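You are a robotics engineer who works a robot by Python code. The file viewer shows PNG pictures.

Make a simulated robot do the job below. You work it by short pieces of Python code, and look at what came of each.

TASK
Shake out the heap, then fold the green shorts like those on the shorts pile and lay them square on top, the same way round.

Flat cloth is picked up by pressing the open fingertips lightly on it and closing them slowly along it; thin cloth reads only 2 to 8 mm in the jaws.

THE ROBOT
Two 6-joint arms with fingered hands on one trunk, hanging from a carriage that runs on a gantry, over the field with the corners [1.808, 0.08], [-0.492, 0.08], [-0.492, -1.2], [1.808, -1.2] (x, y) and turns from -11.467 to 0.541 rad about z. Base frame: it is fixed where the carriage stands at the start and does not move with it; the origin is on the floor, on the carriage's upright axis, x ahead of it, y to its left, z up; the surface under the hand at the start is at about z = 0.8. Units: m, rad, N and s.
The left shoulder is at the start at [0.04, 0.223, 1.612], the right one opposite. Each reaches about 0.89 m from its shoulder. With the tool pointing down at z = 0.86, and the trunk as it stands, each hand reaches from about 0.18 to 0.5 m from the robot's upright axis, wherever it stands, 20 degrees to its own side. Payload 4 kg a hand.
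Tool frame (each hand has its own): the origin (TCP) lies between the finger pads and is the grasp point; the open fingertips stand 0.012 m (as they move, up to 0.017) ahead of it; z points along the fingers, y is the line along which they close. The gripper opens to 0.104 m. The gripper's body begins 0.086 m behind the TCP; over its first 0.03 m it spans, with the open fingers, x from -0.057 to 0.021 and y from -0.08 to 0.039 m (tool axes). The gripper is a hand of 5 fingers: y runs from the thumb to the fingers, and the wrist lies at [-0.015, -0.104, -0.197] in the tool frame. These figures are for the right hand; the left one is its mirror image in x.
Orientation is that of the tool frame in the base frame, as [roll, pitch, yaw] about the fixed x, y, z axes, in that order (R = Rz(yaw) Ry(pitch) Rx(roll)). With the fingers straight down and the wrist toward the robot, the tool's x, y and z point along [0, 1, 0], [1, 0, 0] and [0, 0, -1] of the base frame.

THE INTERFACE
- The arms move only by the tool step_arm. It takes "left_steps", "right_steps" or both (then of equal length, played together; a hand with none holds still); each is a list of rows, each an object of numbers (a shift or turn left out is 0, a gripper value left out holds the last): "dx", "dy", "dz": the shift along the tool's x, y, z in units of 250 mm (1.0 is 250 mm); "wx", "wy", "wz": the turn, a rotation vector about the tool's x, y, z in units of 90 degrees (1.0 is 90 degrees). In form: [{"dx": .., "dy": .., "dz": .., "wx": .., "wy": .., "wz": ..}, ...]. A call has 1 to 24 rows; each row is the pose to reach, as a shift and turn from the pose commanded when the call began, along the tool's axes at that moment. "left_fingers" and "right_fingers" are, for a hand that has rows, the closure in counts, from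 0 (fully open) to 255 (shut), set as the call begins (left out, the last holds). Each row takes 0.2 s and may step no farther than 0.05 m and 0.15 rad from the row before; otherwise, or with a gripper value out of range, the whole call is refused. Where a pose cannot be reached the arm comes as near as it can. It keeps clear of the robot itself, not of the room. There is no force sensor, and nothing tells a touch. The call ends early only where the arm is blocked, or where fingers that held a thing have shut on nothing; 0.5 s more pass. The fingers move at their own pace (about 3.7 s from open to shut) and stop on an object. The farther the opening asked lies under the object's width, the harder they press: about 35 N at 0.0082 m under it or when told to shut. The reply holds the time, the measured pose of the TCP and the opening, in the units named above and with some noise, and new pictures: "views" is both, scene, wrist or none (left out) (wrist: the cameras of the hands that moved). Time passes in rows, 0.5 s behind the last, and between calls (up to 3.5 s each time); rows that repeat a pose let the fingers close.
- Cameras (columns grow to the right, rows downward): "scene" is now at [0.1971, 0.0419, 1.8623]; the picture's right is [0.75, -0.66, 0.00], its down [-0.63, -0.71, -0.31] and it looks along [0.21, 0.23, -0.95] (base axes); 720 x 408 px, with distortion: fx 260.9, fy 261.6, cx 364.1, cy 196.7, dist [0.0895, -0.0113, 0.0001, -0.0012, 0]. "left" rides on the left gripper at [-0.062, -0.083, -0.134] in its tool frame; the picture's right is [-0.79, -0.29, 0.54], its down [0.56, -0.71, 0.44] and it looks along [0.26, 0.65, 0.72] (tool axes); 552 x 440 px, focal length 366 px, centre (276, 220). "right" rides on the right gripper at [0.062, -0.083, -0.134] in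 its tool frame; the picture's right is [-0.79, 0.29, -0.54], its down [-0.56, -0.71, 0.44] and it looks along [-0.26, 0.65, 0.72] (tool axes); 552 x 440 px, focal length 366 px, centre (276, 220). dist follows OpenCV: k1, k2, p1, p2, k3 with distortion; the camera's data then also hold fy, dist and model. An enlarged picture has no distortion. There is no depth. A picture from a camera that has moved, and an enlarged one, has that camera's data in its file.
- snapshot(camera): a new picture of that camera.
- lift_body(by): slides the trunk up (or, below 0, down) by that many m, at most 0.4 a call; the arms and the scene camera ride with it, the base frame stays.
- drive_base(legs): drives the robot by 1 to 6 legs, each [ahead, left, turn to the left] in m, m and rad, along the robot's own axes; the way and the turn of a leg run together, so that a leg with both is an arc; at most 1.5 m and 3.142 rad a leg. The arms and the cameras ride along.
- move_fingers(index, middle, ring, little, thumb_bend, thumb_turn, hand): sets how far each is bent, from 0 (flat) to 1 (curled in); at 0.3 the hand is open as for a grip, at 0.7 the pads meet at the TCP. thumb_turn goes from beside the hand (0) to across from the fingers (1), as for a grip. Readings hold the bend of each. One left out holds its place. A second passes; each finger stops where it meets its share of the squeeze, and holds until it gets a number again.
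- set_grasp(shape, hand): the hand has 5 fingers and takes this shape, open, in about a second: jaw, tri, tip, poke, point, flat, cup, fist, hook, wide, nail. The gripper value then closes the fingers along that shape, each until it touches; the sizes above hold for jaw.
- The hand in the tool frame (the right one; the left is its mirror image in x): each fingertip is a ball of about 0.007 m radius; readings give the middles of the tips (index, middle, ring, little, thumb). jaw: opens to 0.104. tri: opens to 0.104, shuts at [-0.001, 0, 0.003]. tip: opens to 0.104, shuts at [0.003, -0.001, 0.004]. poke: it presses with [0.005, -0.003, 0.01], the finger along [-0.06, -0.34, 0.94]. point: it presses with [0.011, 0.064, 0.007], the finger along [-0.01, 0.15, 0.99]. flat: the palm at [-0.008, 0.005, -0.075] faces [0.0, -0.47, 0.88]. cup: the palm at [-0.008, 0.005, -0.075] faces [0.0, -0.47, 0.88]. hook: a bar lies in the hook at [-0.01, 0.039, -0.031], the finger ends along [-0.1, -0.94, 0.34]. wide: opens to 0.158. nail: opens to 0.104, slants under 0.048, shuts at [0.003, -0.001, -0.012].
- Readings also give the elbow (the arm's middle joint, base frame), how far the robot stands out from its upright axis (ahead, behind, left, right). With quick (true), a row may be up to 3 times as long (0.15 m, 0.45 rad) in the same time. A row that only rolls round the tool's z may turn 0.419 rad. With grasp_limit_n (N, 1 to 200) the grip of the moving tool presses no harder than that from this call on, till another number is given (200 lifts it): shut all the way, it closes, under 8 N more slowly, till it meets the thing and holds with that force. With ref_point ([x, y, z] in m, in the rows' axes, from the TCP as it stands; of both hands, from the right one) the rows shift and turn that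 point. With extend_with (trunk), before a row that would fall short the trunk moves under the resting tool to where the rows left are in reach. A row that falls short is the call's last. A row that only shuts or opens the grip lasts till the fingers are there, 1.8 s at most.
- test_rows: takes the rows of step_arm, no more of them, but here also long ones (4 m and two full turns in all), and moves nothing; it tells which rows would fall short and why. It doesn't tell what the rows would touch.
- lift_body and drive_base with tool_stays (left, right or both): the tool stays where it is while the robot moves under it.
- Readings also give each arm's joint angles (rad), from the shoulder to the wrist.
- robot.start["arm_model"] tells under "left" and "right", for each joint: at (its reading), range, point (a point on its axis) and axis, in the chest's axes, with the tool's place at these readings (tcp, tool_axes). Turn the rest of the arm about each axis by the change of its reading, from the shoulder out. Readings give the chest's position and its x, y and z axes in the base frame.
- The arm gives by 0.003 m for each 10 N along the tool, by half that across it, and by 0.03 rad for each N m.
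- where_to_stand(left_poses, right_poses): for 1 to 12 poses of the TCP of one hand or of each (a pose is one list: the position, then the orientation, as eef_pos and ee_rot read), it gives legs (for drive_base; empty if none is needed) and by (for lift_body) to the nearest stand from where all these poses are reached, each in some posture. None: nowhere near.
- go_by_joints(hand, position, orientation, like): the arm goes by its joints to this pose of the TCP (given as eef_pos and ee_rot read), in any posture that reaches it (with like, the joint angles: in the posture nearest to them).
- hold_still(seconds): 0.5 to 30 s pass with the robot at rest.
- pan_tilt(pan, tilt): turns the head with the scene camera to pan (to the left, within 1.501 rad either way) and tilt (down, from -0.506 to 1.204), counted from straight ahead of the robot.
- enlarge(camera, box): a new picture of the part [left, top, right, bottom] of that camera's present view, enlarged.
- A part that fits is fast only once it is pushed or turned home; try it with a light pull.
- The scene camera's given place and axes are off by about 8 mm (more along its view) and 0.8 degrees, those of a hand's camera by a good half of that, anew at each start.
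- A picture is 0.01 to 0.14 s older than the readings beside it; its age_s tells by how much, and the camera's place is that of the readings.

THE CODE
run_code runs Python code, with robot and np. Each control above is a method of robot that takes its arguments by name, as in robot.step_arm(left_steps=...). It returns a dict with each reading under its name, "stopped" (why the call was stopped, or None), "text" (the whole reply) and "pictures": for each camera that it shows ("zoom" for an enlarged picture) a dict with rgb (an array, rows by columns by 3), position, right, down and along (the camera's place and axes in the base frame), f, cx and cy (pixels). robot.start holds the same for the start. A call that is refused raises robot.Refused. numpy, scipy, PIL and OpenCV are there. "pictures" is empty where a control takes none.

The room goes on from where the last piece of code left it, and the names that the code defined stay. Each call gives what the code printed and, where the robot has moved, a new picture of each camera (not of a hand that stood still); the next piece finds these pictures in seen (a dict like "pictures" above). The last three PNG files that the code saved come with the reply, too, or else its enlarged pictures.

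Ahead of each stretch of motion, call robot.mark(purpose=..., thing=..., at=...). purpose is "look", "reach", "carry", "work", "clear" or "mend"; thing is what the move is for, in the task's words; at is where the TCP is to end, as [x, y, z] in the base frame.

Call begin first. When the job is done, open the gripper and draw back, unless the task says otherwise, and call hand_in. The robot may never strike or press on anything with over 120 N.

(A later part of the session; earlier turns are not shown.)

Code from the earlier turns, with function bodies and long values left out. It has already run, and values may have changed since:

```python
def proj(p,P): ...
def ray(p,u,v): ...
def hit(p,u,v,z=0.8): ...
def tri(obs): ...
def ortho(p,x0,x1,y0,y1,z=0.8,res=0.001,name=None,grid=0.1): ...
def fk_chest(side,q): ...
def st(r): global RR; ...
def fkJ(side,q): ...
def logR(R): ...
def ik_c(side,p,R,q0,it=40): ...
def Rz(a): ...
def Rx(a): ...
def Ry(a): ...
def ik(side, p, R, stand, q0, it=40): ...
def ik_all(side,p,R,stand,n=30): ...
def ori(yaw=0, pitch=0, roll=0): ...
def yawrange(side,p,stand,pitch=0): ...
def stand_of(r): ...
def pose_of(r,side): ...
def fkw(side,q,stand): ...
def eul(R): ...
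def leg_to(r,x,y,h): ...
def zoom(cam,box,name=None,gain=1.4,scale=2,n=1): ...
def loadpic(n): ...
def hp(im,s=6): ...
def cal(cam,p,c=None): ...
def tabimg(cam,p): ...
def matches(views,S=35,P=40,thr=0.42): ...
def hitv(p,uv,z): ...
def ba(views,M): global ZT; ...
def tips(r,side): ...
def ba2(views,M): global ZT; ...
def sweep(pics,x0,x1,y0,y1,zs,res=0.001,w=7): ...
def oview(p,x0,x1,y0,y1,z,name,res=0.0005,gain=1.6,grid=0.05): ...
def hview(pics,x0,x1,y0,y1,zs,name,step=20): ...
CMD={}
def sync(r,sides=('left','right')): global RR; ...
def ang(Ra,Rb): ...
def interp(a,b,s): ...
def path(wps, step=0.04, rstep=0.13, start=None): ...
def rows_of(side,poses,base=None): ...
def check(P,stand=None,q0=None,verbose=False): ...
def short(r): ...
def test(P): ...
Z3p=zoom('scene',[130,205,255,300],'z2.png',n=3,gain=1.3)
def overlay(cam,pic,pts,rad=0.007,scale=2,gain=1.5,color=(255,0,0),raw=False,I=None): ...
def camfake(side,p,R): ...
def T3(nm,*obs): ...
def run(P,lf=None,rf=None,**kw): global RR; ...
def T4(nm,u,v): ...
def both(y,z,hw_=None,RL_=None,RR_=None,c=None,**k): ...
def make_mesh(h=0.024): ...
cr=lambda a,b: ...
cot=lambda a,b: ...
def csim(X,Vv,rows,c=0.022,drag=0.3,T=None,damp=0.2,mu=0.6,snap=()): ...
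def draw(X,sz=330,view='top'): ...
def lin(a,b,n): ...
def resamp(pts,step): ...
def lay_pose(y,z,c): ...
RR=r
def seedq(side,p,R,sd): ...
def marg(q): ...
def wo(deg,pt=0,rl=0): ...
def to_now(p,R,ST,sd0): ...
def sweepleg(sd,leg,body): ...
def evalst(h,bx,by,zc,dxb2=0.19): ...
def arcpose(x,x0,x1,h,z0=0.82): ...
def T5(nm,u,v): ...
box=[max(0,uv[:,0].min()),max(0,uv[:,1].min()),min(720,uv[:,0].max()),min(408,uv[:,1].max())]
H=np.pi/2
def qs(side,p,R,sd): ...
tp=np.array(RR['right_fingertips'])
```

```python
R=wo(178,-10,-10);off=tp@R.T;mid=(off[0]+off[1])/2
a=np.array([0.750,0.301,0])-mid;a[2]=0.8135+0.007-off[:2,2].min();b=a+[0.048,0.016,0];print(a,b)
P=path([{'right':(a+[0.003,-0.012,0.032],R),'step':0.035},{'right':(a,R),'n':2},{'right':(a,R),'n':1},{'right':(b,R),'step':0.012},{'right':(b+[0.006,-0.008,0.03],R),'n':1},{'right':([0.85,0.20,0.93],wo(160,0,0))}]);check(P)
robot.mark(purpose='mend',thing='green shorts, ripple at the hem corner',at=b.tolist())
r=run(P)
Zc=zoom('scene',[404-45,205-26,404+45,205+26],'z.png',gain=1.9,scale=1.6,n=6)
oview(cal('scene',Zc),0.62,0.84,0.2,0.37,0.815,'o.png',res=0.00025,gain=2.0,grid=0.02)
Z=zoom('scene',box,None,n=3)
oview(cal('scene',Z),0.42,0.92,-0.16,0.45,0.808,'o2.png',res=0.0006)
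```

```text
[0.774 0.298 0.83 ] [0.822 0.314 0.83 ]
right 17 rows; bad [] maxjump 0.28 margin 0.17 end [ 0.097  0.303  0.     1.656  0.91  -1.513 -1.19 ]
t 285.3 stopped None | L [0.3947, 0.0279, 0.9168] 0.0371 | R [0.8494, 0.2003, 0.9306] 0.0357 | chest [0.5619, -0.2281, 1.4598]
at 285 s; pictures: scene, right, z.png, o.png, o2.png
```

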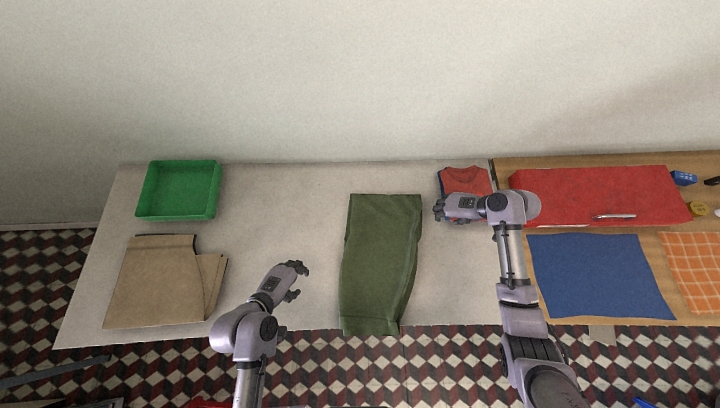

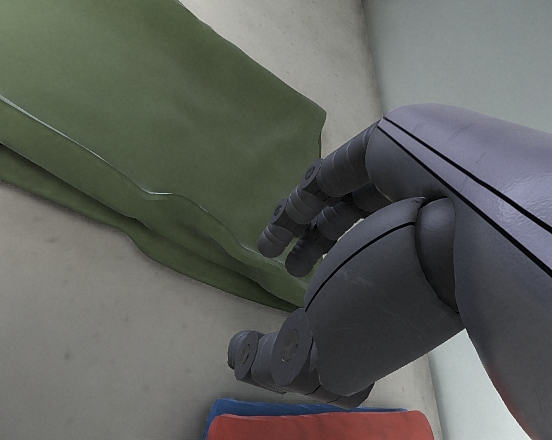

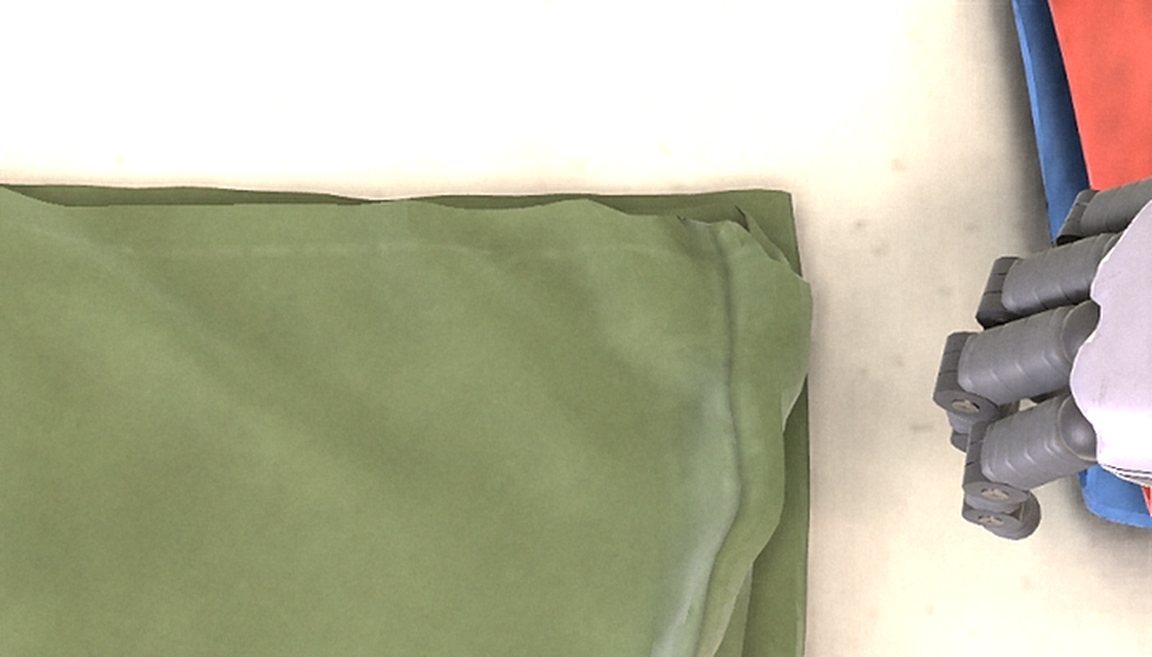

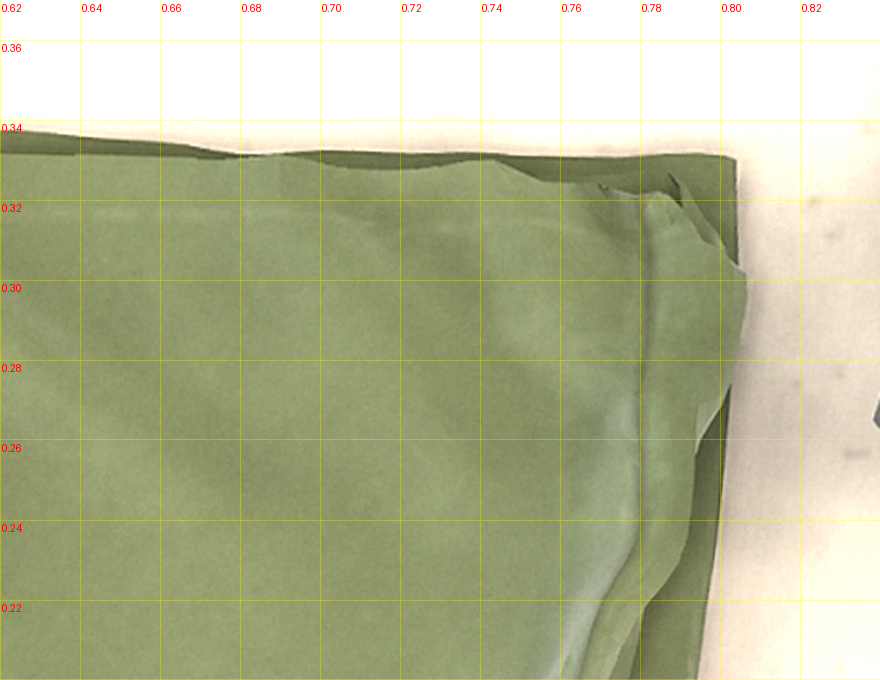

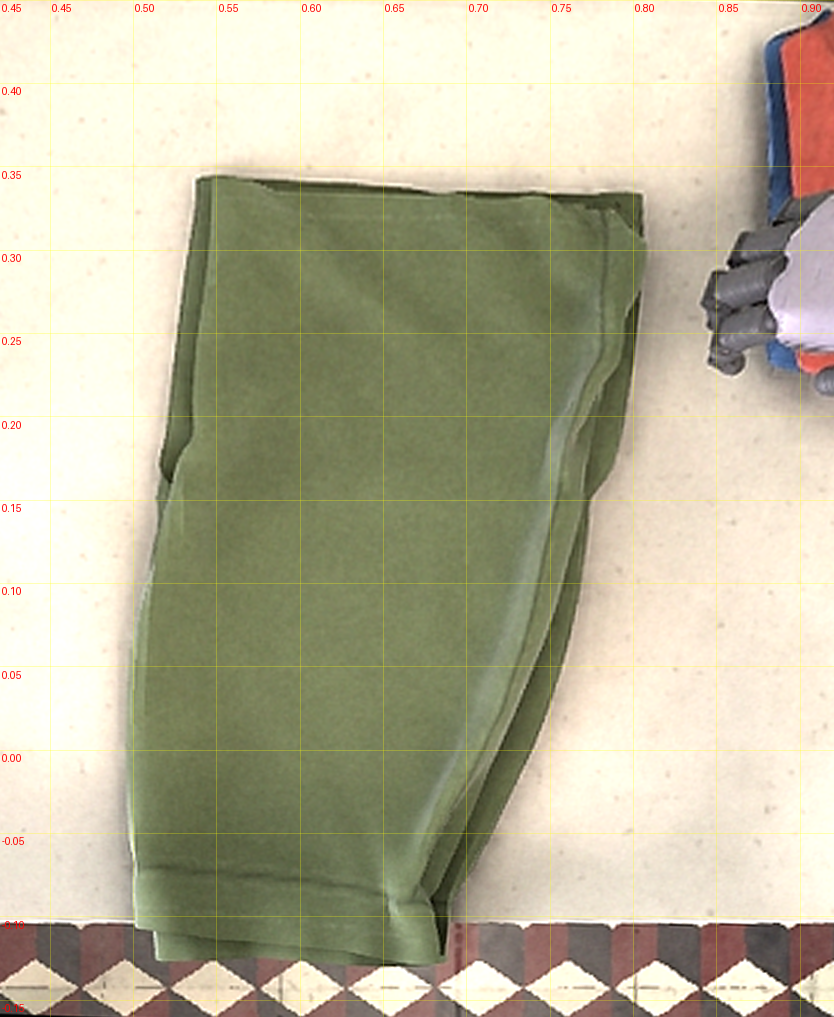

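```python
def f(q):return None if q is None else np.round(q[[0,1,3,4,5,6]],2).tolist()
for cz in (1.46,):
  for rl,yw in ((15,20),(20,30),(25,25),(25,35),(15,45),(0,55),(30,25)):
      print('--- chest',cz,'roll',rl,'yaw',yw)
      for by,y,z,pt in [(-0.41,-0.11,0.815,55),(-0.41,-0.145,0.815,50),(-0.41,0.0,0.975,20),(-0.41,0.0,0.975,10),(-0.16,0.30,0.91,-5),(-0.16,0.36,0.835,-15)]:
        sd=(0.595,by,cz,H)
        print(by,y,z,pt,f(qs('right',[0.668,y,z],ori(yw,pt,rl),sd)))
oview(cal('scene',Z3p),-0.25,0.2,-0.13,0.28,0.822,'p.png',res=0.0005)
```

```text
--- chest 1.46 roll 15 yaw 20
-0.41 -0.11 0.815 55 [-0.26, 0.06, 0.95, 2.52, -1.07, -2.56]
-0.41 -0.145 0.815 50 [-0.4, 0.06, 1.14, 2.46, -0.94, -2.49]
-0.41 0.0 0.975 20 None
-0.41 0.0 0.975 10 None
-0.16 0.3 0.91 -5 None
-0.16 0.36 0.835 -15 None
--- chest 1.46 roll 20 yaw 30
-0.41 -0.11 0.815 55 [-0.17, 0.11, 0.89, 2.3, -1.2, -2.34]
-0.41 -0.145 0.815 50 [-0.32, 0.11, 1.12, 2.23, -1.07, -2.24]
-0.41 0.0 0.975 20 [-0.21, -0.17, 1.99, 0.69, -1.14, -0.64]
-0.41 0.0 0.975 10 None
-0.16 0.3 0.91 -5 None
-0.16 0.36 0.835 -15 [0.5, -0.19, 0.78, 0.3, -1.06, -0.42]
--- chest 1.46 roll 25 yaw 25
-0.41 -0.11 0.815 55 [-0.15, 0.11, 0.84, 2.33, -1.22, -2.33]
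-0.41 -0.145 0.815 50 [-0.3, 0.11, 1.08, 2.27, -1.09, -2.23]
-0.41 0.0 0.975 20 [-0.23, -0.15, 1.98, 0.73, -1.09, -0.57]
-0.41 0.0 0.975 10 None
-0.16 0.3 0.91 -5 None
-0.16 0.36 0.835 -15 [0.49, -0.16, 0.79, 0.39, -1.05, -0.34]
--- chest 1.46 roll 25 yaw 35
-0.41 -0.11 0.815 55 [-0.06, 0.13, 0.77, 2.18, -1.33, -2.24]
-0.41 -0.145 0.815 50 [-0.23, 0.13, 1.05, 2.12, -1.19, -2.12]
-0.41 0.0 0.975 20 [-0.15, -0.07, 1.93, 0.86, -1.22, -0.64]
-0.41 0.0 0.975 10 [-0.08, -0.15, 1.92, 0.65, -1.38, -0.52]
-0.16 0.3 0.91 -5 [0.17, -0.17, 1.48, 0.46, -1.38, -0.47]
-0.16 0.36 0.835 -15 [0.61, -0.15, 0.59, 0.45, -1.06, -0.53]
--- chest 1.46 roll 15 yaw 45
-0.41 -0.11 0.815 55 [-0.09, 0.13, 0.87, 2.13, -1.29, -2.27]
-0.41 -0.145 0.815 50 [-0.25, 0.13, 1.12, 2.05, -1.17, -2.16]
-0.41 0.0 0.975 20 [-0.13, -0.11, 1.95, 0.78, -1.3, -0.8]
-0.41 0.0 0.975 10 None
-0.16 0.3 0.91 -5 None
-0.16 0.36 0.835 -15 None
--- chest 1.46 roll 0 yaw 55
-0.41 -0.11 0.815 55 [-0.15, 0.12, 0.96, 2.13, -1.23, -2.4]
-0.41 -0.145 0.815 50 [-0.3, 0.12, 1.19, 2.05, -1.11, -2.31]
-0.41 0.0 0.975 20 None
-0.41 0.0 0.975 10 None
-0.16 0.3 0.91 -5 None
-0.16 0.36 0.835 -15 None
--- chest 1.46 roll 30 yaw 25
-0.41 -0.11 0.815 55 [-0.08, 0.12, 0.75, 2.29, -1.3, -2.28]
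-0.41 -0.145 0.815 50 [-0.25, 0.12, 1.01, 2.24, -1.16, -2.16]
-0.41 0.0 0.975 20 [-0.2, -0.08, 1.95, 0.85, -1.1, -0.53]
-0.41 0.0 0.975 10 [-0.14, -0.15, 1.95, 0.66, -1.27, -0.38]
-0.16 0.3 0.91 -5 [0.13, -0.16, 1.52, 0.5, -1.3, -0.3]
-0.16 0.36 0.835 -15 [0.53, -0.13, 0.71, 0.51, -1.05, -0.36]
at 285 s; pictures: p.png
```

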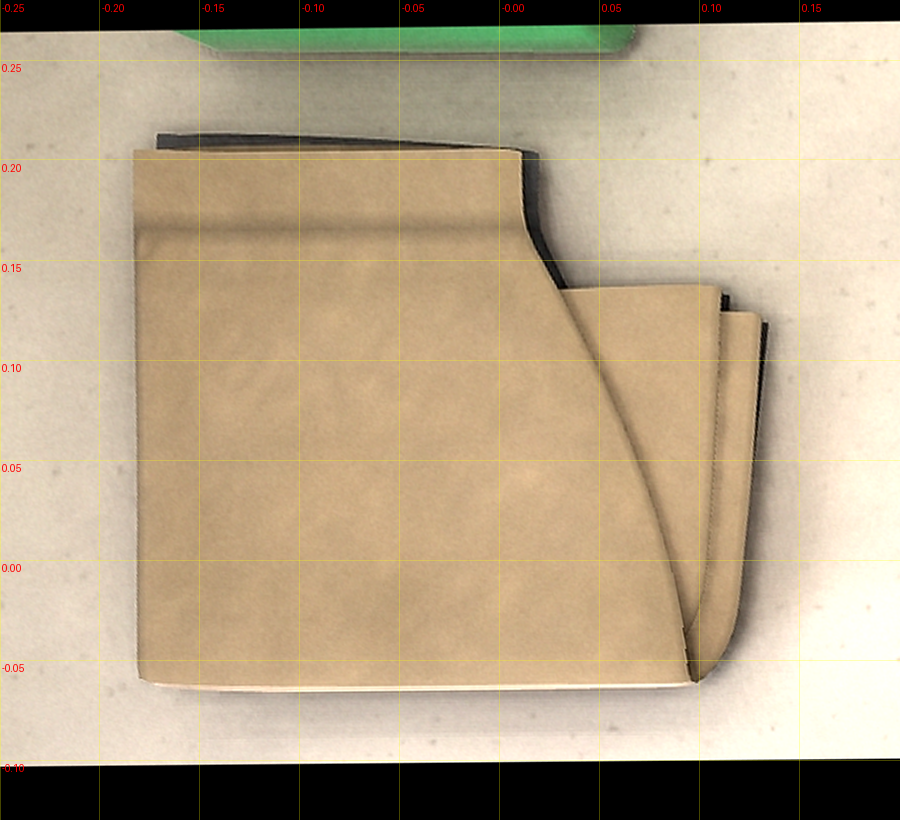

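```python
def Rb(side,p,tw=25,ip=35):
    s=1 if side=='right' else -1
    return Rx(np.radians(p))@ori(s*tw,0,s*ip)
def both(y,z,p,xl=0.53,xr=0.672,**kw):
    d={'left':([xl,y,z],Rb('left',p)),'right':([xr,y,z],Rb('right',p))};d.update(kw);return d
def moved(sd0,sd1,cmd):
    Rr=Rz(sd1[3]-sd0[3]);out={}
    for s,(p,R) in cmd.items():
        out[s]=(Rr@(p-np.array(sd0[:3]))+np.array(sd1[:3]),Rr@R)
    return out
sd1=(0.601,-0.41,1.46,H)
C1=moved(stand_of(RR),sd1,CMD);print(C1['left'][0],C1['right'][0])
P=path([{'left':([0.46,-0.18,0.89],Rb('left',35)),'right':([0.76,-0.15,0.90],Rb('right',35))},both(-0.165,0.815,70)],start=C1)
q=check(P,stand=sd1)
C2={s:P[s][-1] for s in P}
P=path([both(-0.112,0.807,70),both(-0.147,0.81,70),both(-0.11,0.87,55),both(0.0,0.975,20)],start=C2);q=check(P,stand=sd1,q0=q)
sd2=(0.601,-0.16,1.46,H);C3=moved(sd1,sd2,{s:P[s][-1] for s in P})
P=path([both(0.31,0.91,0),both(0.36,0.84,-18)],start=C3);q=check(P,stand=sd2,q0=q,verbose=True)
```

```text
[ 0.426 -0.16   0.917] [0.875 0.027 0.93 ]
left 12 rows; bad [] maxjump 0.33 margin 0.15 end [-0.306  0.089  0.     0.931  2.406 -1.257 -2.798]
right 12 rows; bad [] maxjump 0.35 margin 0.20 end [-0.305  0.089  0.     0.93   2.406 -1.257 -2.799]
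left 11 rows; bad [] maxjump 0.41 margin 0.05 end [-0.198 -0.139  0.     1.971  0.734 -1.149 -0.538]
right 11 rows; bad [] maxjump 0.41 margin 0.05 end [-0.197 -0.139  0.     1.971  0.733 -1.149 -0.538]
left 0 [0.53  0.27  0.953] [-0.093 -0.125  0.     1.83   0.705 -1.188 -0.455] 0.0
left 1 [0.53  0.29  0.932] [ 0.017 -0.11   0.     1.668  0.691 -1.217 -0.389] 0.0
left 2 [0.53 0.31 0.91] [ 0.136 -0.095  0.     1.475  0.689 -1.233 -0.341] 0.0
left 3 [0.53  0.327 0.887] [ 0.257 -0.082  0.     1.252  0.701 -1.224 -0.326] 0.0
left 4 [0.53  0.343 0.863] [ 0.413 -0.07   0.     0.952  0.727 -1.186 -0.344] 0.0002
left 5 [0.53 0.36 0.84] [ 0.682 -0.056  0.     0.417  0.8   -1.06  -0.457] 0.018
left 6 rows; bad [(5, np.float64(0.018))] maxjump 0.53 margin 0.07 end [ 0.682 -0.056  0.     0.417  0.8   -1.06  -0.457]
right 0 [0.672 0.27  0.953] [-0.093 -0.125  0.     1.83   0.705 -1.187 -0.455] 0.0
right 1 [0.672 0.29  0.932] [ 0.017 -0.11   0.     1.667  0.691 -1.216 -0.389] 0.0
right 2 [0.672 0.31  0.91 ] [ 0.136 -0.096  0.     1.475  0.689 -1.233 -0.341] 0.0
right 3 [0.672 0.327 0.887] [ 0.257 -0.083  0.     1.252  0.701 -1.224 -0.326] 0.0
right 4 [0.672 0.343 0.863] [ 0.414 -0.07   0.     0.951  0.727 -1.185 -0.345] 0.0002
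right 5 [0.672 0.36  0.84 ] [ 0.682 -0.056  0.     0.417  0.8   -1.059 -0.457] 0.0181
right 6 rows; bad [(5, np.float64(0.018))] maxjump 0.53 margin 0.07 end [ 0.682 -0.056  0.     0.417  0.8   -1.059 -0.457]
at 285 s; pictures: none, as the robot has not moved
```

```python
robot.mark(purpose='reach',thing='green shorts, waistband',at=[0.672,-0.165,0.815])
r=robot.drive_base(legs=[leg_to(RR,0.601,-0.41,H)]);RR=r;sync(r);short(r);print(stand_of(r))
P=path([{'left':([0.46,-0.18,0.89],Rb('left',35)),'right':([0.76,-0.15,0.90],Rb('right',35))},both(-0.17,0.815,70)],rstep=0.12)
check(P);test(P)
```

```text
t 287.1 stopped None | L [0.4256, -0.1625, 0.9167] 0.0371 | R [0.8746, 0.0243, 0.9302] 0.0357 | chest [0.6007, -0.4128, 1.4598]
(0.6007, -0.4128, 1.4598, np.float64(1.5707963267948966))
left 14 rows; bad [] maxjump 0.28 margin 0.15 end [-0.311  0.089  0.     0.936  2.407 -1.257 -2.799]
right 14 rows; bad [] maxjump 0.30 margin 0.20 end [-0.311  0.09   0.     0.935  2.407 -1.258 -2.799]
every row is in reach
left fingertips at the last pose, as now bent (base frame): [[0.549, -0.164, 0.834], [0.536, -0.153, 0.837], [0.52, -0.144, 0.841], [0.498, -0.138, 0.85], [0.52, -0.176, 0.791]]
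right fingertips at the last pose, as now bent (base frame): [[0.653, -0.164, 0.834], [0.666, -0.153, 0.837], [0.682, -0.144, 0.84], [0.704, -0.138, 0.85], [0.681, -0.176, 0.791]]
at 287 s; pictures: scene, right, left
```

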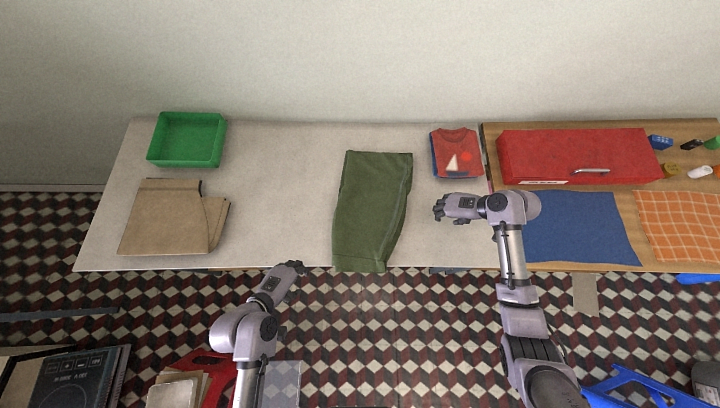

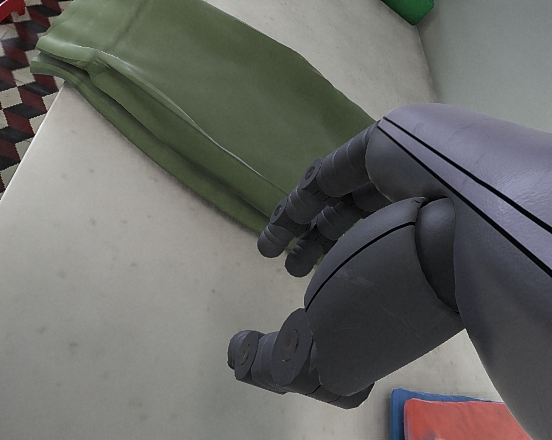

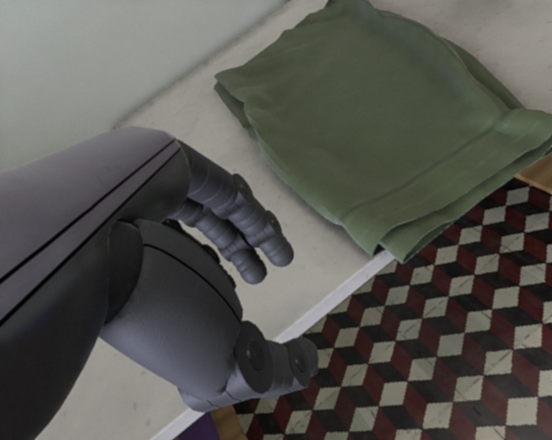

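```python
Pre=P
Zl1=zoom('left',[330,190,450,286],'l.png',gain=2.0,scale=2,n=5)
Zr1=zoom('right',[10,10,130,106],'r.png',gain=2.0,scale=2,n=5)
Zs1=zoom('scene',[318,238,404,287],'z.png',gain=1.8,scale=2,n=5)
```

```text
at 287 s; pictures: l.png, r.png, z.png
```

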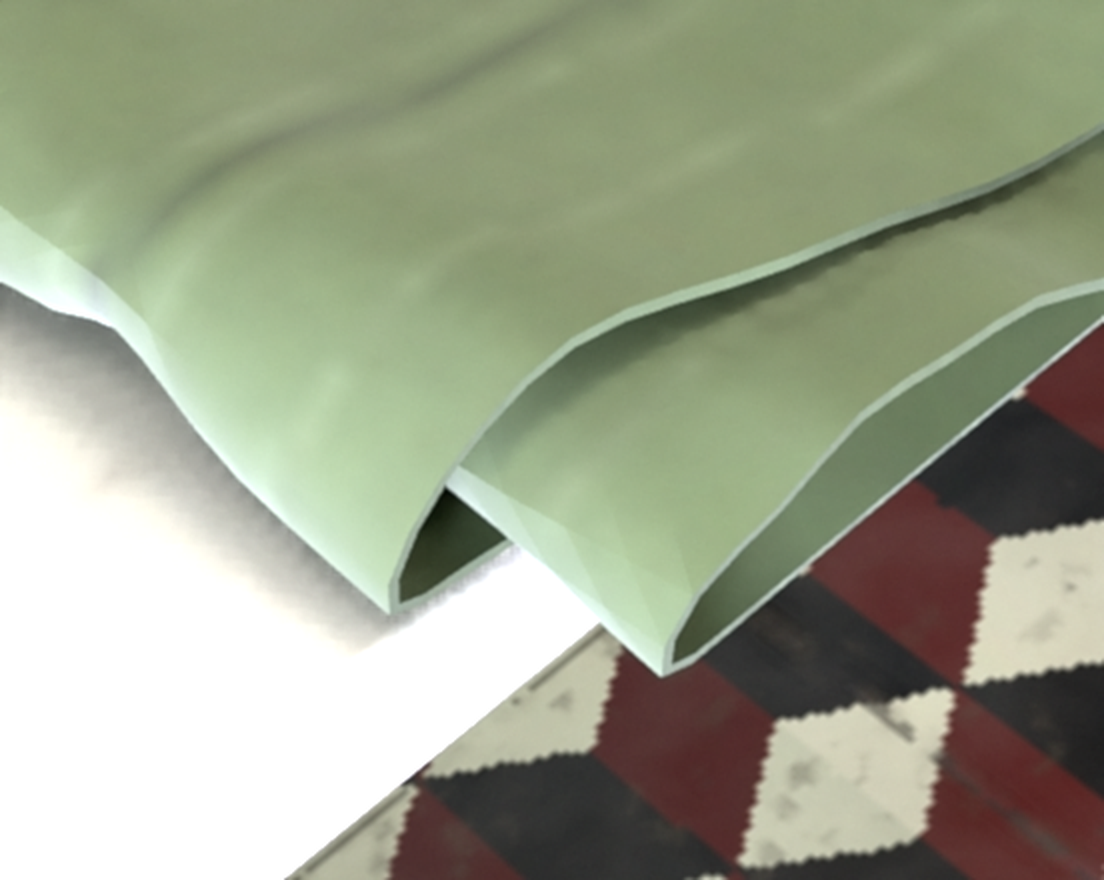

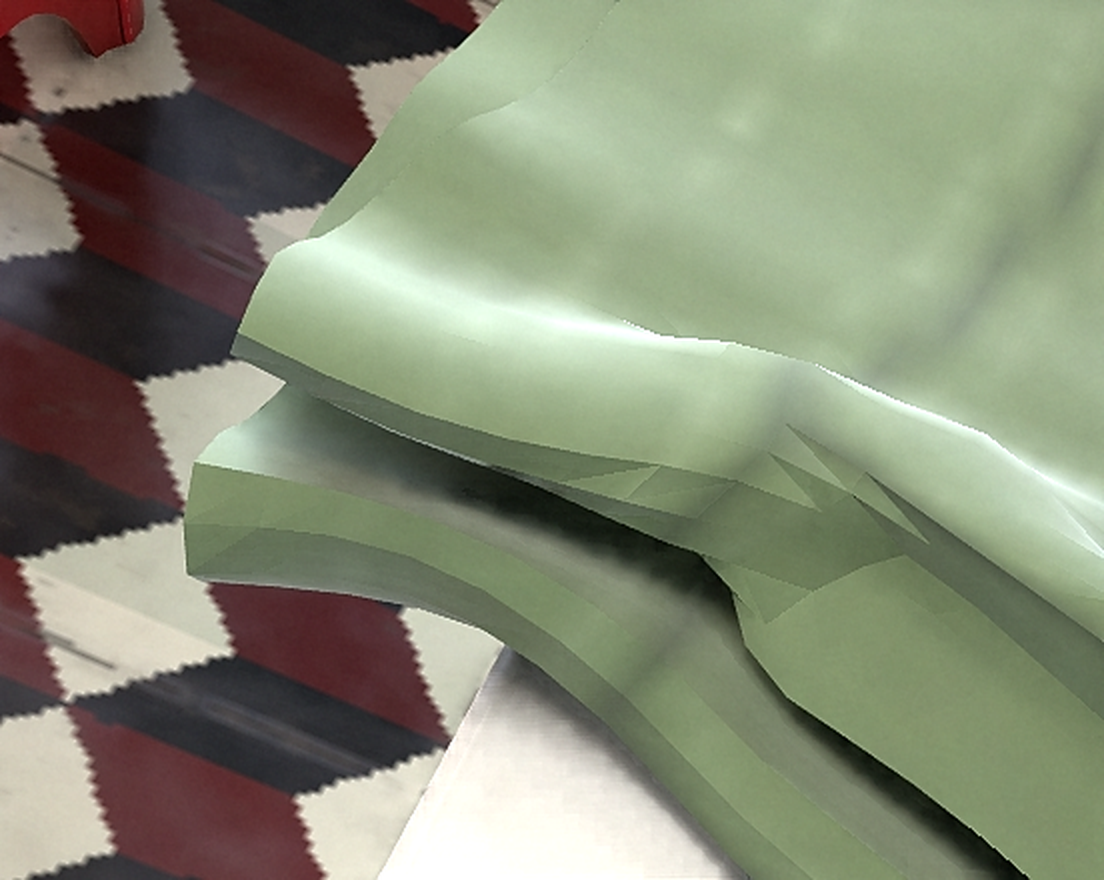

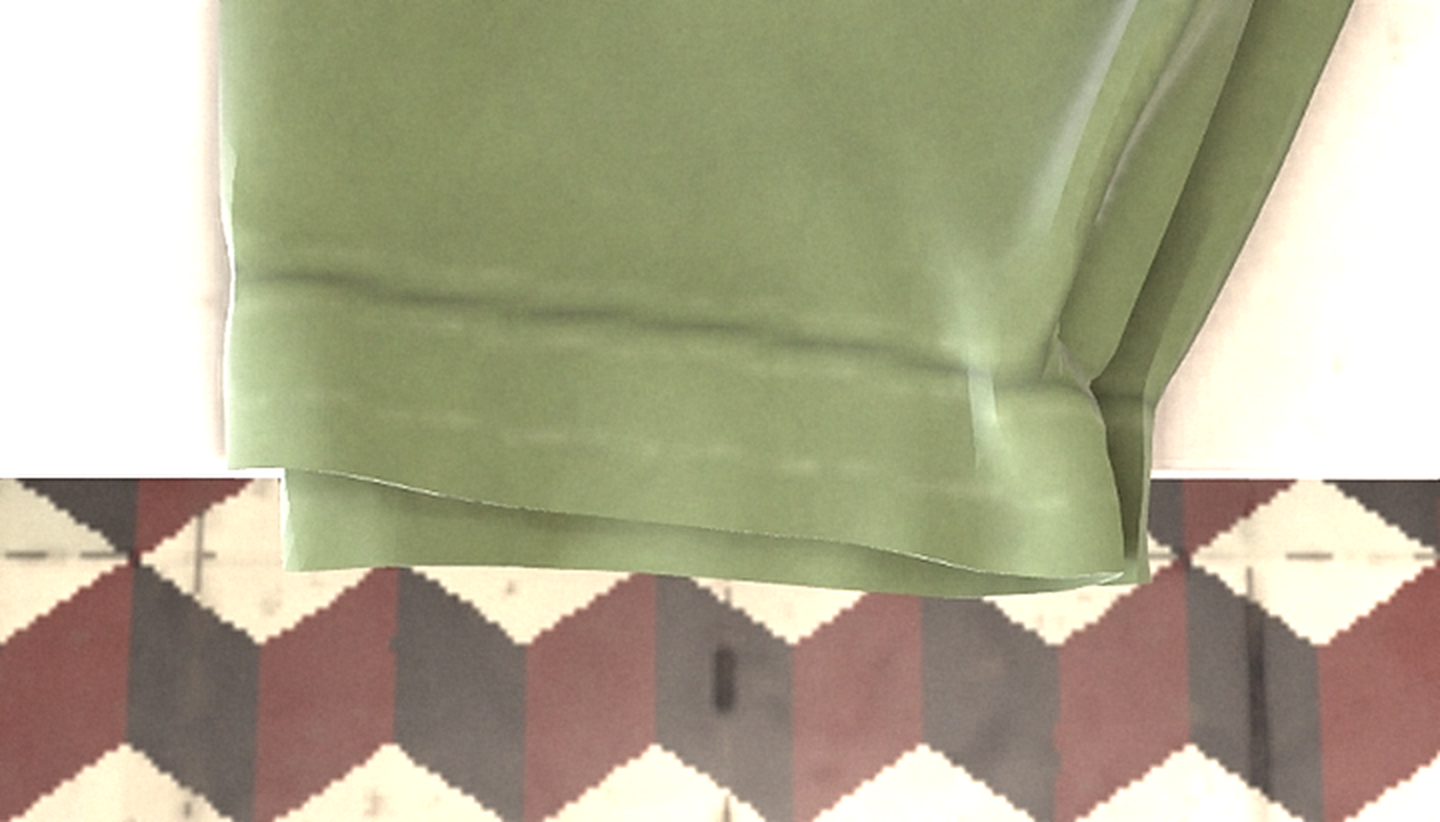

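```python
cs=cal('scene',Zs1);cl=cal('left',Zl1);cr=cal('right',Zr1)
T3('outer corner L',(cs,229,468),(cl,391,612))
T3('inner corner L',(cs,286,571),(cl,664,676))
T3('top seam corner R',(cs,1124,574),(cr,236,340))
T3('bottom seam corner R',(cs,1148,582),(cr,186,540))
for nm,c_,pts_ in [('scene',cs,[(100,479),(1300,479)]),('left',cl,[(290,872),(600,625)]),('right',cr,[(380,875),(500,650)])]:
    print(nm,[hit(c_,u/2,v/2,0.8).round(4) for u,v in pts_])
```

```text
outer corner L [ 0.502 -0.106  0.803] [[-0.3, -0.2], [0.6, -0.0]]
inner corner L [ 0.514 -0.126  0.801] [[-0.5, -0.4], [1.4, 0.0]]
top seam corner R [ 0.683 -0.127  0.818] [[-1.4, -3.6], [-10.9, -2.5]]
bottom seam corner R [ 0.689 -0.127  0.8  ] [[-1.2, -3.1], [-9.3, -1.8]]
scene [array([ 0.475, -0.108,  0.8  ]), array([ 0.722, -0.108,  0.8  ])]
left [array([ 0.479, -0.117,  0.8  ]), array([ 0.514, -0.118,  0.8  ])]
right [array([ 0.715, -0.102,  0.8  ]), array([ 0.685, -0.102,  0.8  ])]
at 287 s; pictures: none, as the robot has not moved
```

```python
r=run(Pre,lf=95,rf=95)
print(tips(r,'left').round(4),tips(r,'right').round(4))
```

```text
t 290.5 stopped None | L [0.53, -0.1708, 0.8154] 0.0648 | R [0.6721, -0.17, 0.8154] 0.0651 | chest [0.6008, -0.4134, 1.4599]
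[[ 0.555 -0.162  0.845]
 [ 0.541 -0.149  0.849]
 [ 0.525 -0.14   0.854]
 [ 0.503 -0.133  0.862]
 [ 0.514 -0.182  0.779]] [[ 0.647 -0.161  0.845]
 [ 0.661 -0.149  0.847]
 [ 0.677 -0.139  0.853]
 [ 0.7   -0.133  0.862]
 [ 0.688 -0.181  0.78 ]]
at 291 s; pictures: scene, right, left
```

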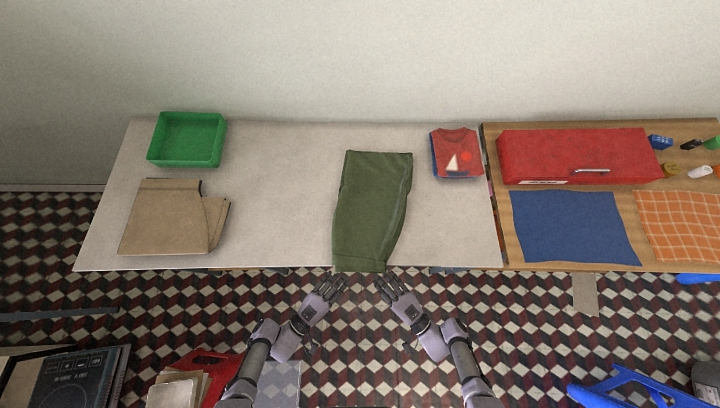

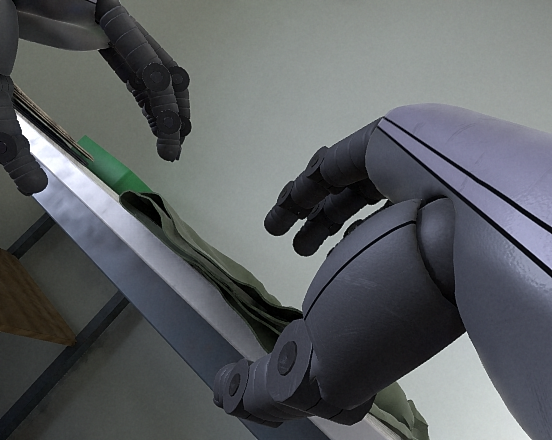

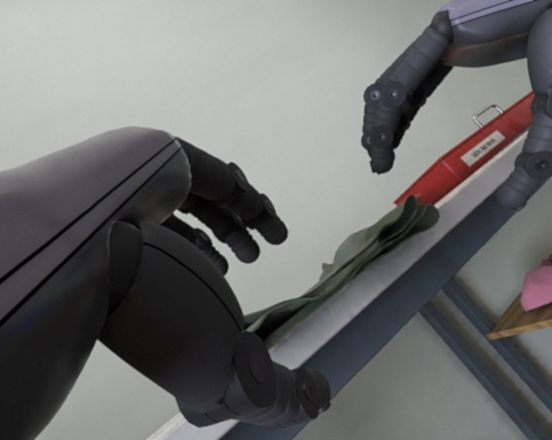

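```python
robot.mark(purpose='reach',thing='green shorts, waistband',at=[0.670,-0.115,0.808])
P=path([{'left':([0.533,-0.122,0.808],None),'right':([0.670,-0.115,0.808],None),'step':0.022}]);check(P);r=run(P)
r=run(path([{'right':CMD['right'],'n':1}]),rf=255)
if r['right_grip_width']>0.004: r=run(path([{'right':CMD['right'],'n':1}]),rf=255)
print(tips(r,'right').round(4))
Lp=robot.snapshot(camera='left')['pictures']['left']
u,v=proj(cal('left',Lp),CMD['right'][0]);print(u,v)
Zl2=zoom('left',[min(u-70,412),v-56,min(u+70,552),v+56],'l.png',gain=2.4,scale=1.6,n=4)
Zr2=zoom('right',[170,210,350,354],'r.png',gain=2.4,scale=1.6,n=4)
Zs2=zoom('scene',[318,238,404,287],'z.png',gain=1.8,scale=1.5,n=3)
```

```text
left 3 rows; bad [] maxjump 0.05 margin 0.21 end [-0.172  0.079  0.     0.801  2.39  -1.256 -2.794]
right 3 rows; bad [] maxjump 0.06 margin 0.21 end [-0.154  0.081  0.     0.786  2.389 -1.255 -2.79 ]
t 291.6 stopped None | L [0.5338, -0.1218, 0.8079] 0.0648 | R [0.6703, -0.1148, 0.8082] 0.0651 | chest [0.6009, -0.4131, 1.4598]
t 294.5 stopped None | L [0.5332, -0.1218, 0.808] 0.0648 | R [0.6693, -0.1138, 0.8102] 0.0 | chest [0.6006, -0.4128, 1.4599]
[[ 0.659 -0.111  0.814]
 [ 0.67  -0.101  0.815]
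 [ 0.688 -0.095  0.814]
 [ 0.707 -0.094  0.823]
 [ 0.672 -0.115  0.8  ]]
433.40585652527443 179.52955833500914
at 295 s; pictures: scene, right, left, l.png, r.png, z.png
```

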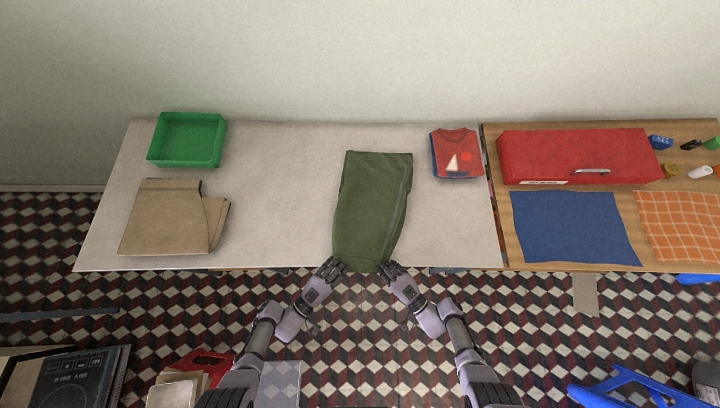

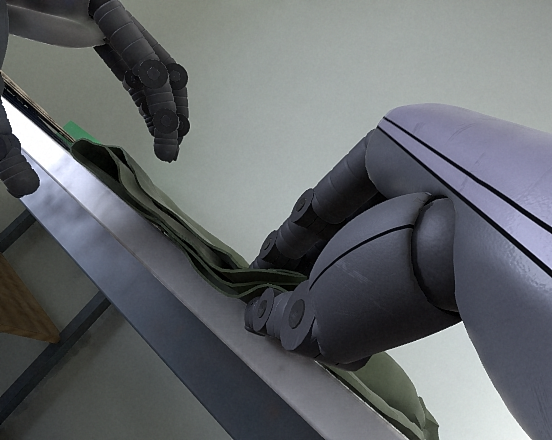

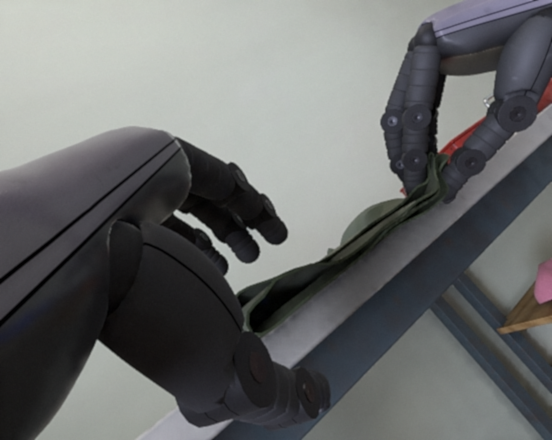

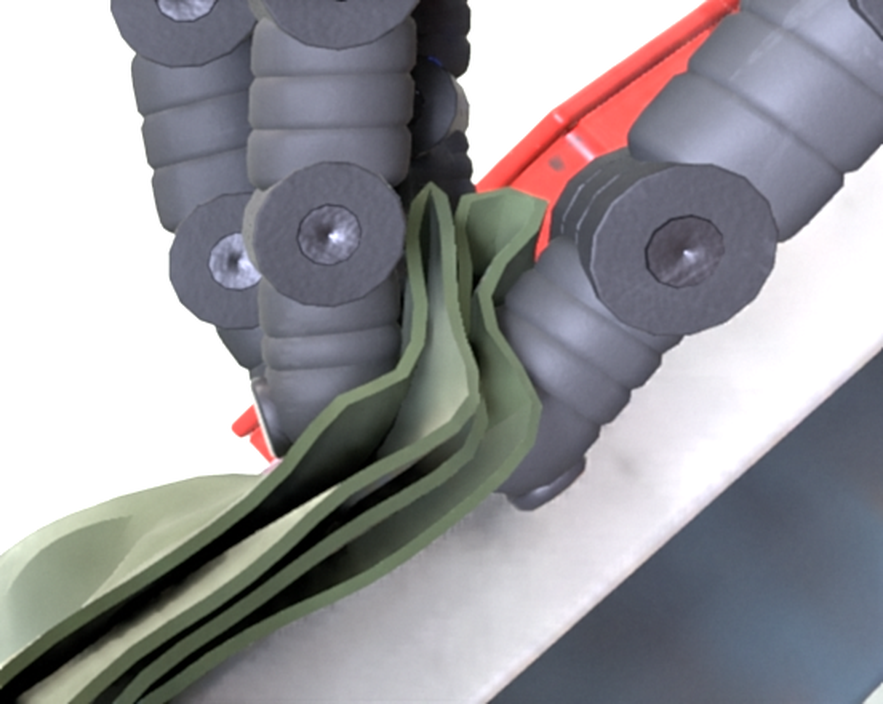

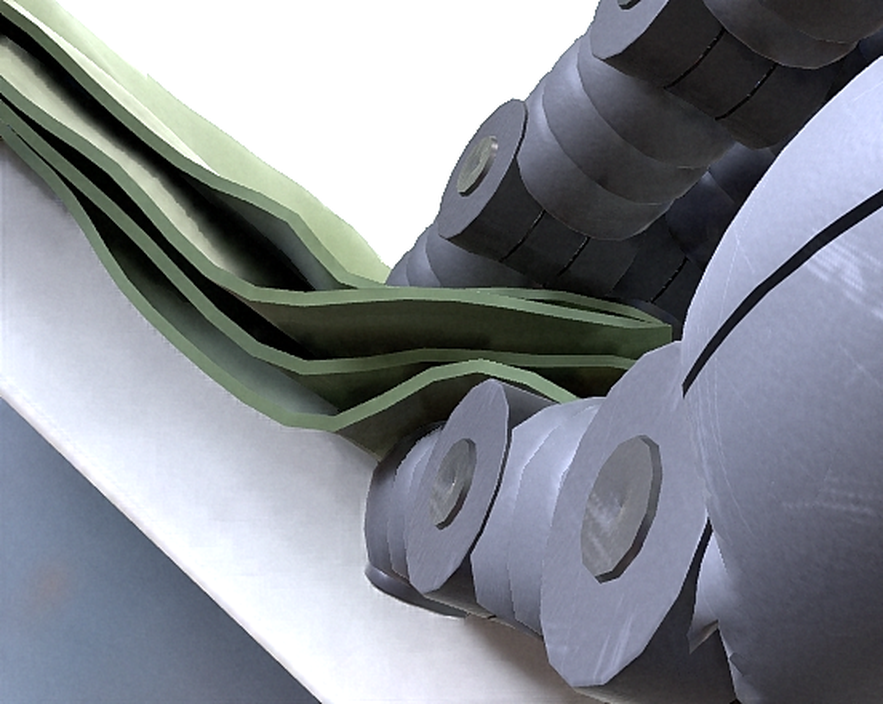

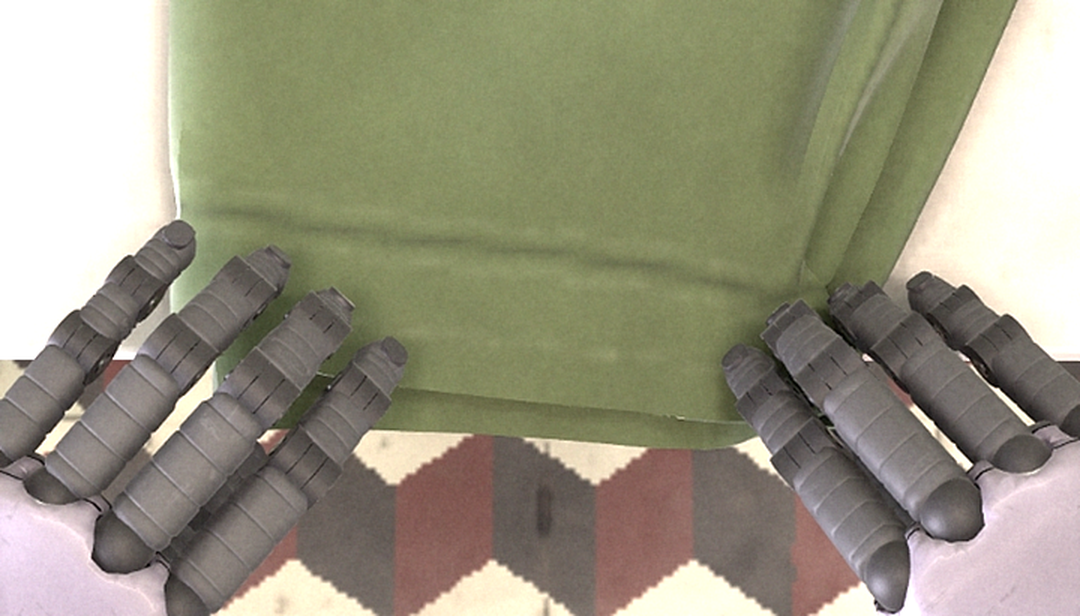

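```python
robot.mark(purpose='work',thing='green shorts, waistband drawn over the table edge',at=[0.670,-0.157,0.818])
P=path([{'right':([0.670,-0.118,0.818],None),'n':1},{'right':([0.670,-0.157,0.818],None),'step':0.014}]);check(P);r=run(P)
Zl2=zoom('left',[170,210,420,410],'l.png',gain=2.4,scale=1.6,n=4)
Zr2=zoom('right',[0,60,220,236],'r.png',gain=2.4,scale=1.6,n=4)
Zs2=zoom('scene',[300,135,440,300],None,n=3)
oview(cal('scene',Zs2),0.42,0.88,-0.22,0.38,0.81,'o.png',res=0.0006)
```

```text
right 4 rows; bad [] maxjump 0.12 margin 0.22 end [-0.299  0.086  0.     0.955  2.397 -1.233 -2.777]
t 295.8 stopped None | L [0.5332, -0.1223, 0.808] 0.0649 | R [0.67, -0.157, 0.8181] 0.0 | chest [0.6008, -0.413, 1.4598]
at 296 s; pictures: scene, right, l.png, r.png, o.png
```

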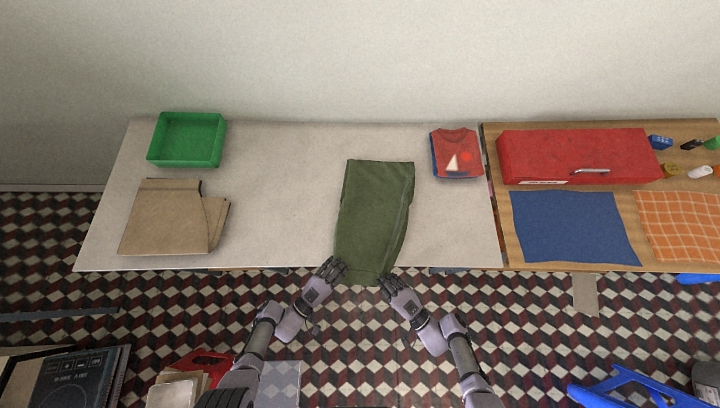

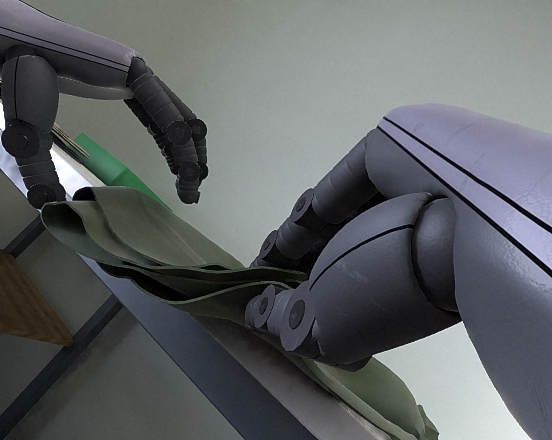

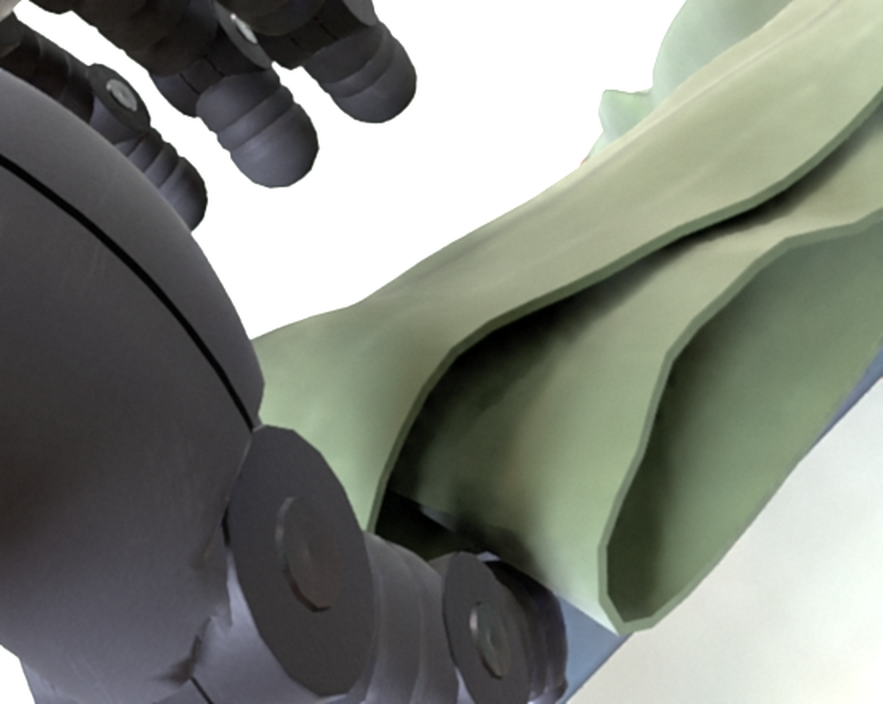

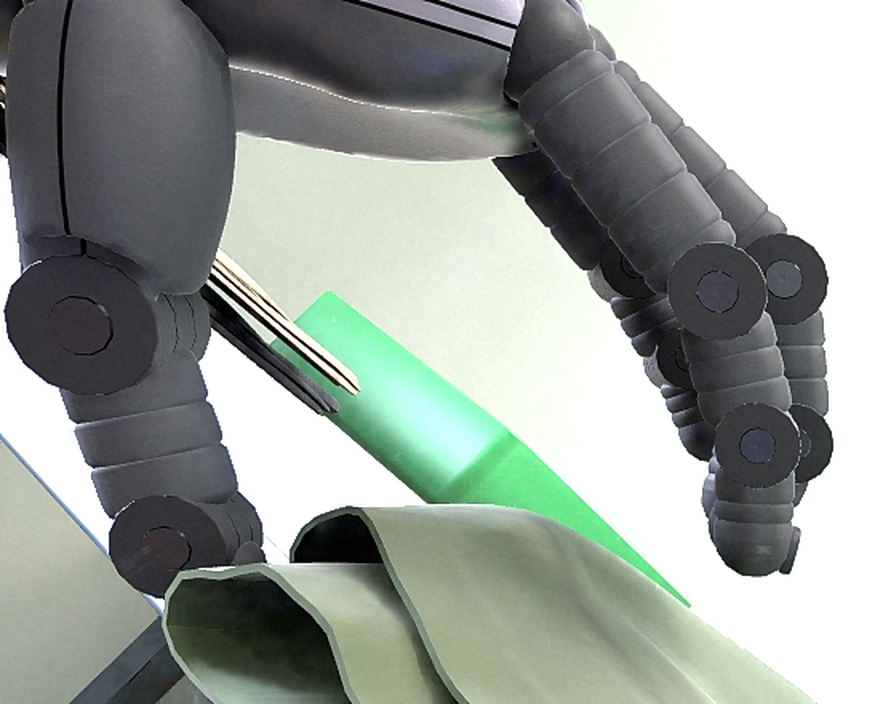

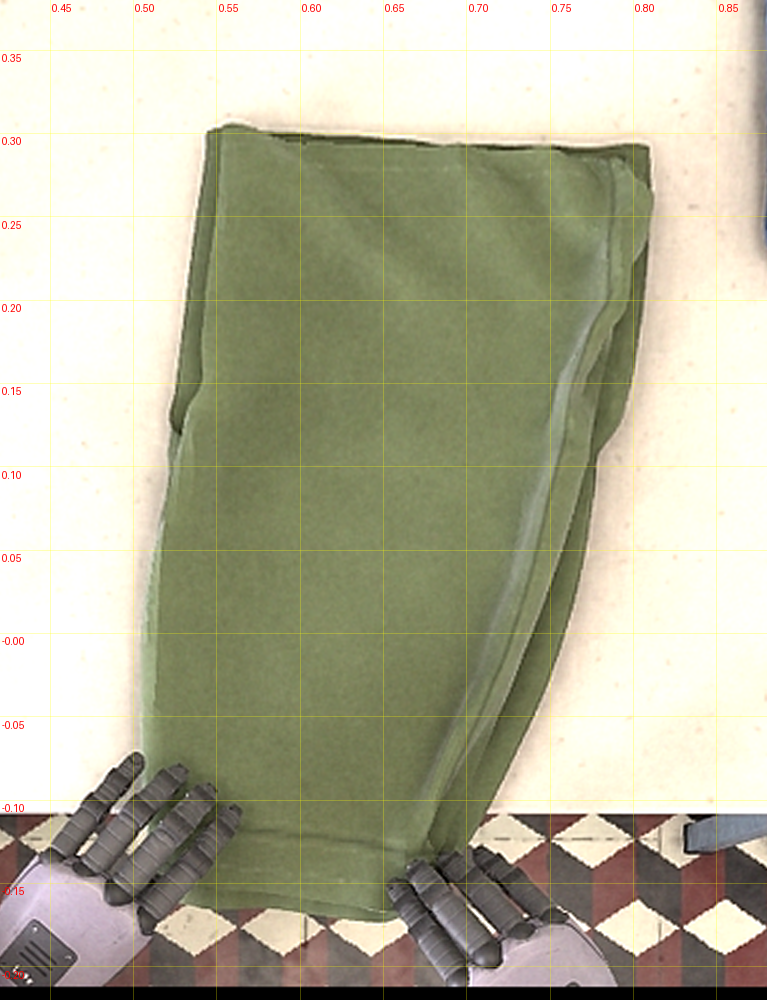

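```python
cl=cal('left',Zl2);cr=cal('right',Zr2)
k=2/1.6
T3('inner loop bottom',(cl,625*k,632*k),(cr,170*k,585*k))
T3('inner loop top',(cl,668*k,355*k),(cr,270*k,570*k))
T3('outer loop top',(cl,452*k,352*k),(cr,362*k,510*k))
def hity(c,u,v,y):
    d=ray(c,u,v);return c['position']+d*(y-c['position'][1])/d[1]
for y in (-0.135,-0.142):
    print(hity(cr,292/1.6,555/1.6,y),hity(cr,310/1.6,520/1.6,y),hity(cl,372/1.6,528/1.6,y))
print(tips(RR,'left').round(4))
```

```text
inner loop bottom [ 0.521 -0.157  0.77 ] [[-14.3, -16.1], [-11.7, 7.9]]
inner loop top [ 0.542 -0.162  0.785] [[-3.9, -4.1], [-3.2, 2.8]]
outer loop top [ 0.529 -0.148  0.799] [[-2.8, -3.3], [-2.1, 2.3]]
[ 0.508 -0.135  0.786] [ 0.505 -0.135  0.792] [ 0.513 -0.135  0.789]
[ 0.517 -0.142  0.787] [ 0.514 -0.142  0.792] [ 0.512 -0.142  0.789]
[[ 0.558 -0.113  0.838]
 [ 0.545 -0.1    0.841]
 [ 0.529 -0.091  0.846]
 [ 0.506 -0.084  0.855]
 [ 0.517 -0.133  0.772]]
at 296 s; pictures: none, as the robot has not moved
```

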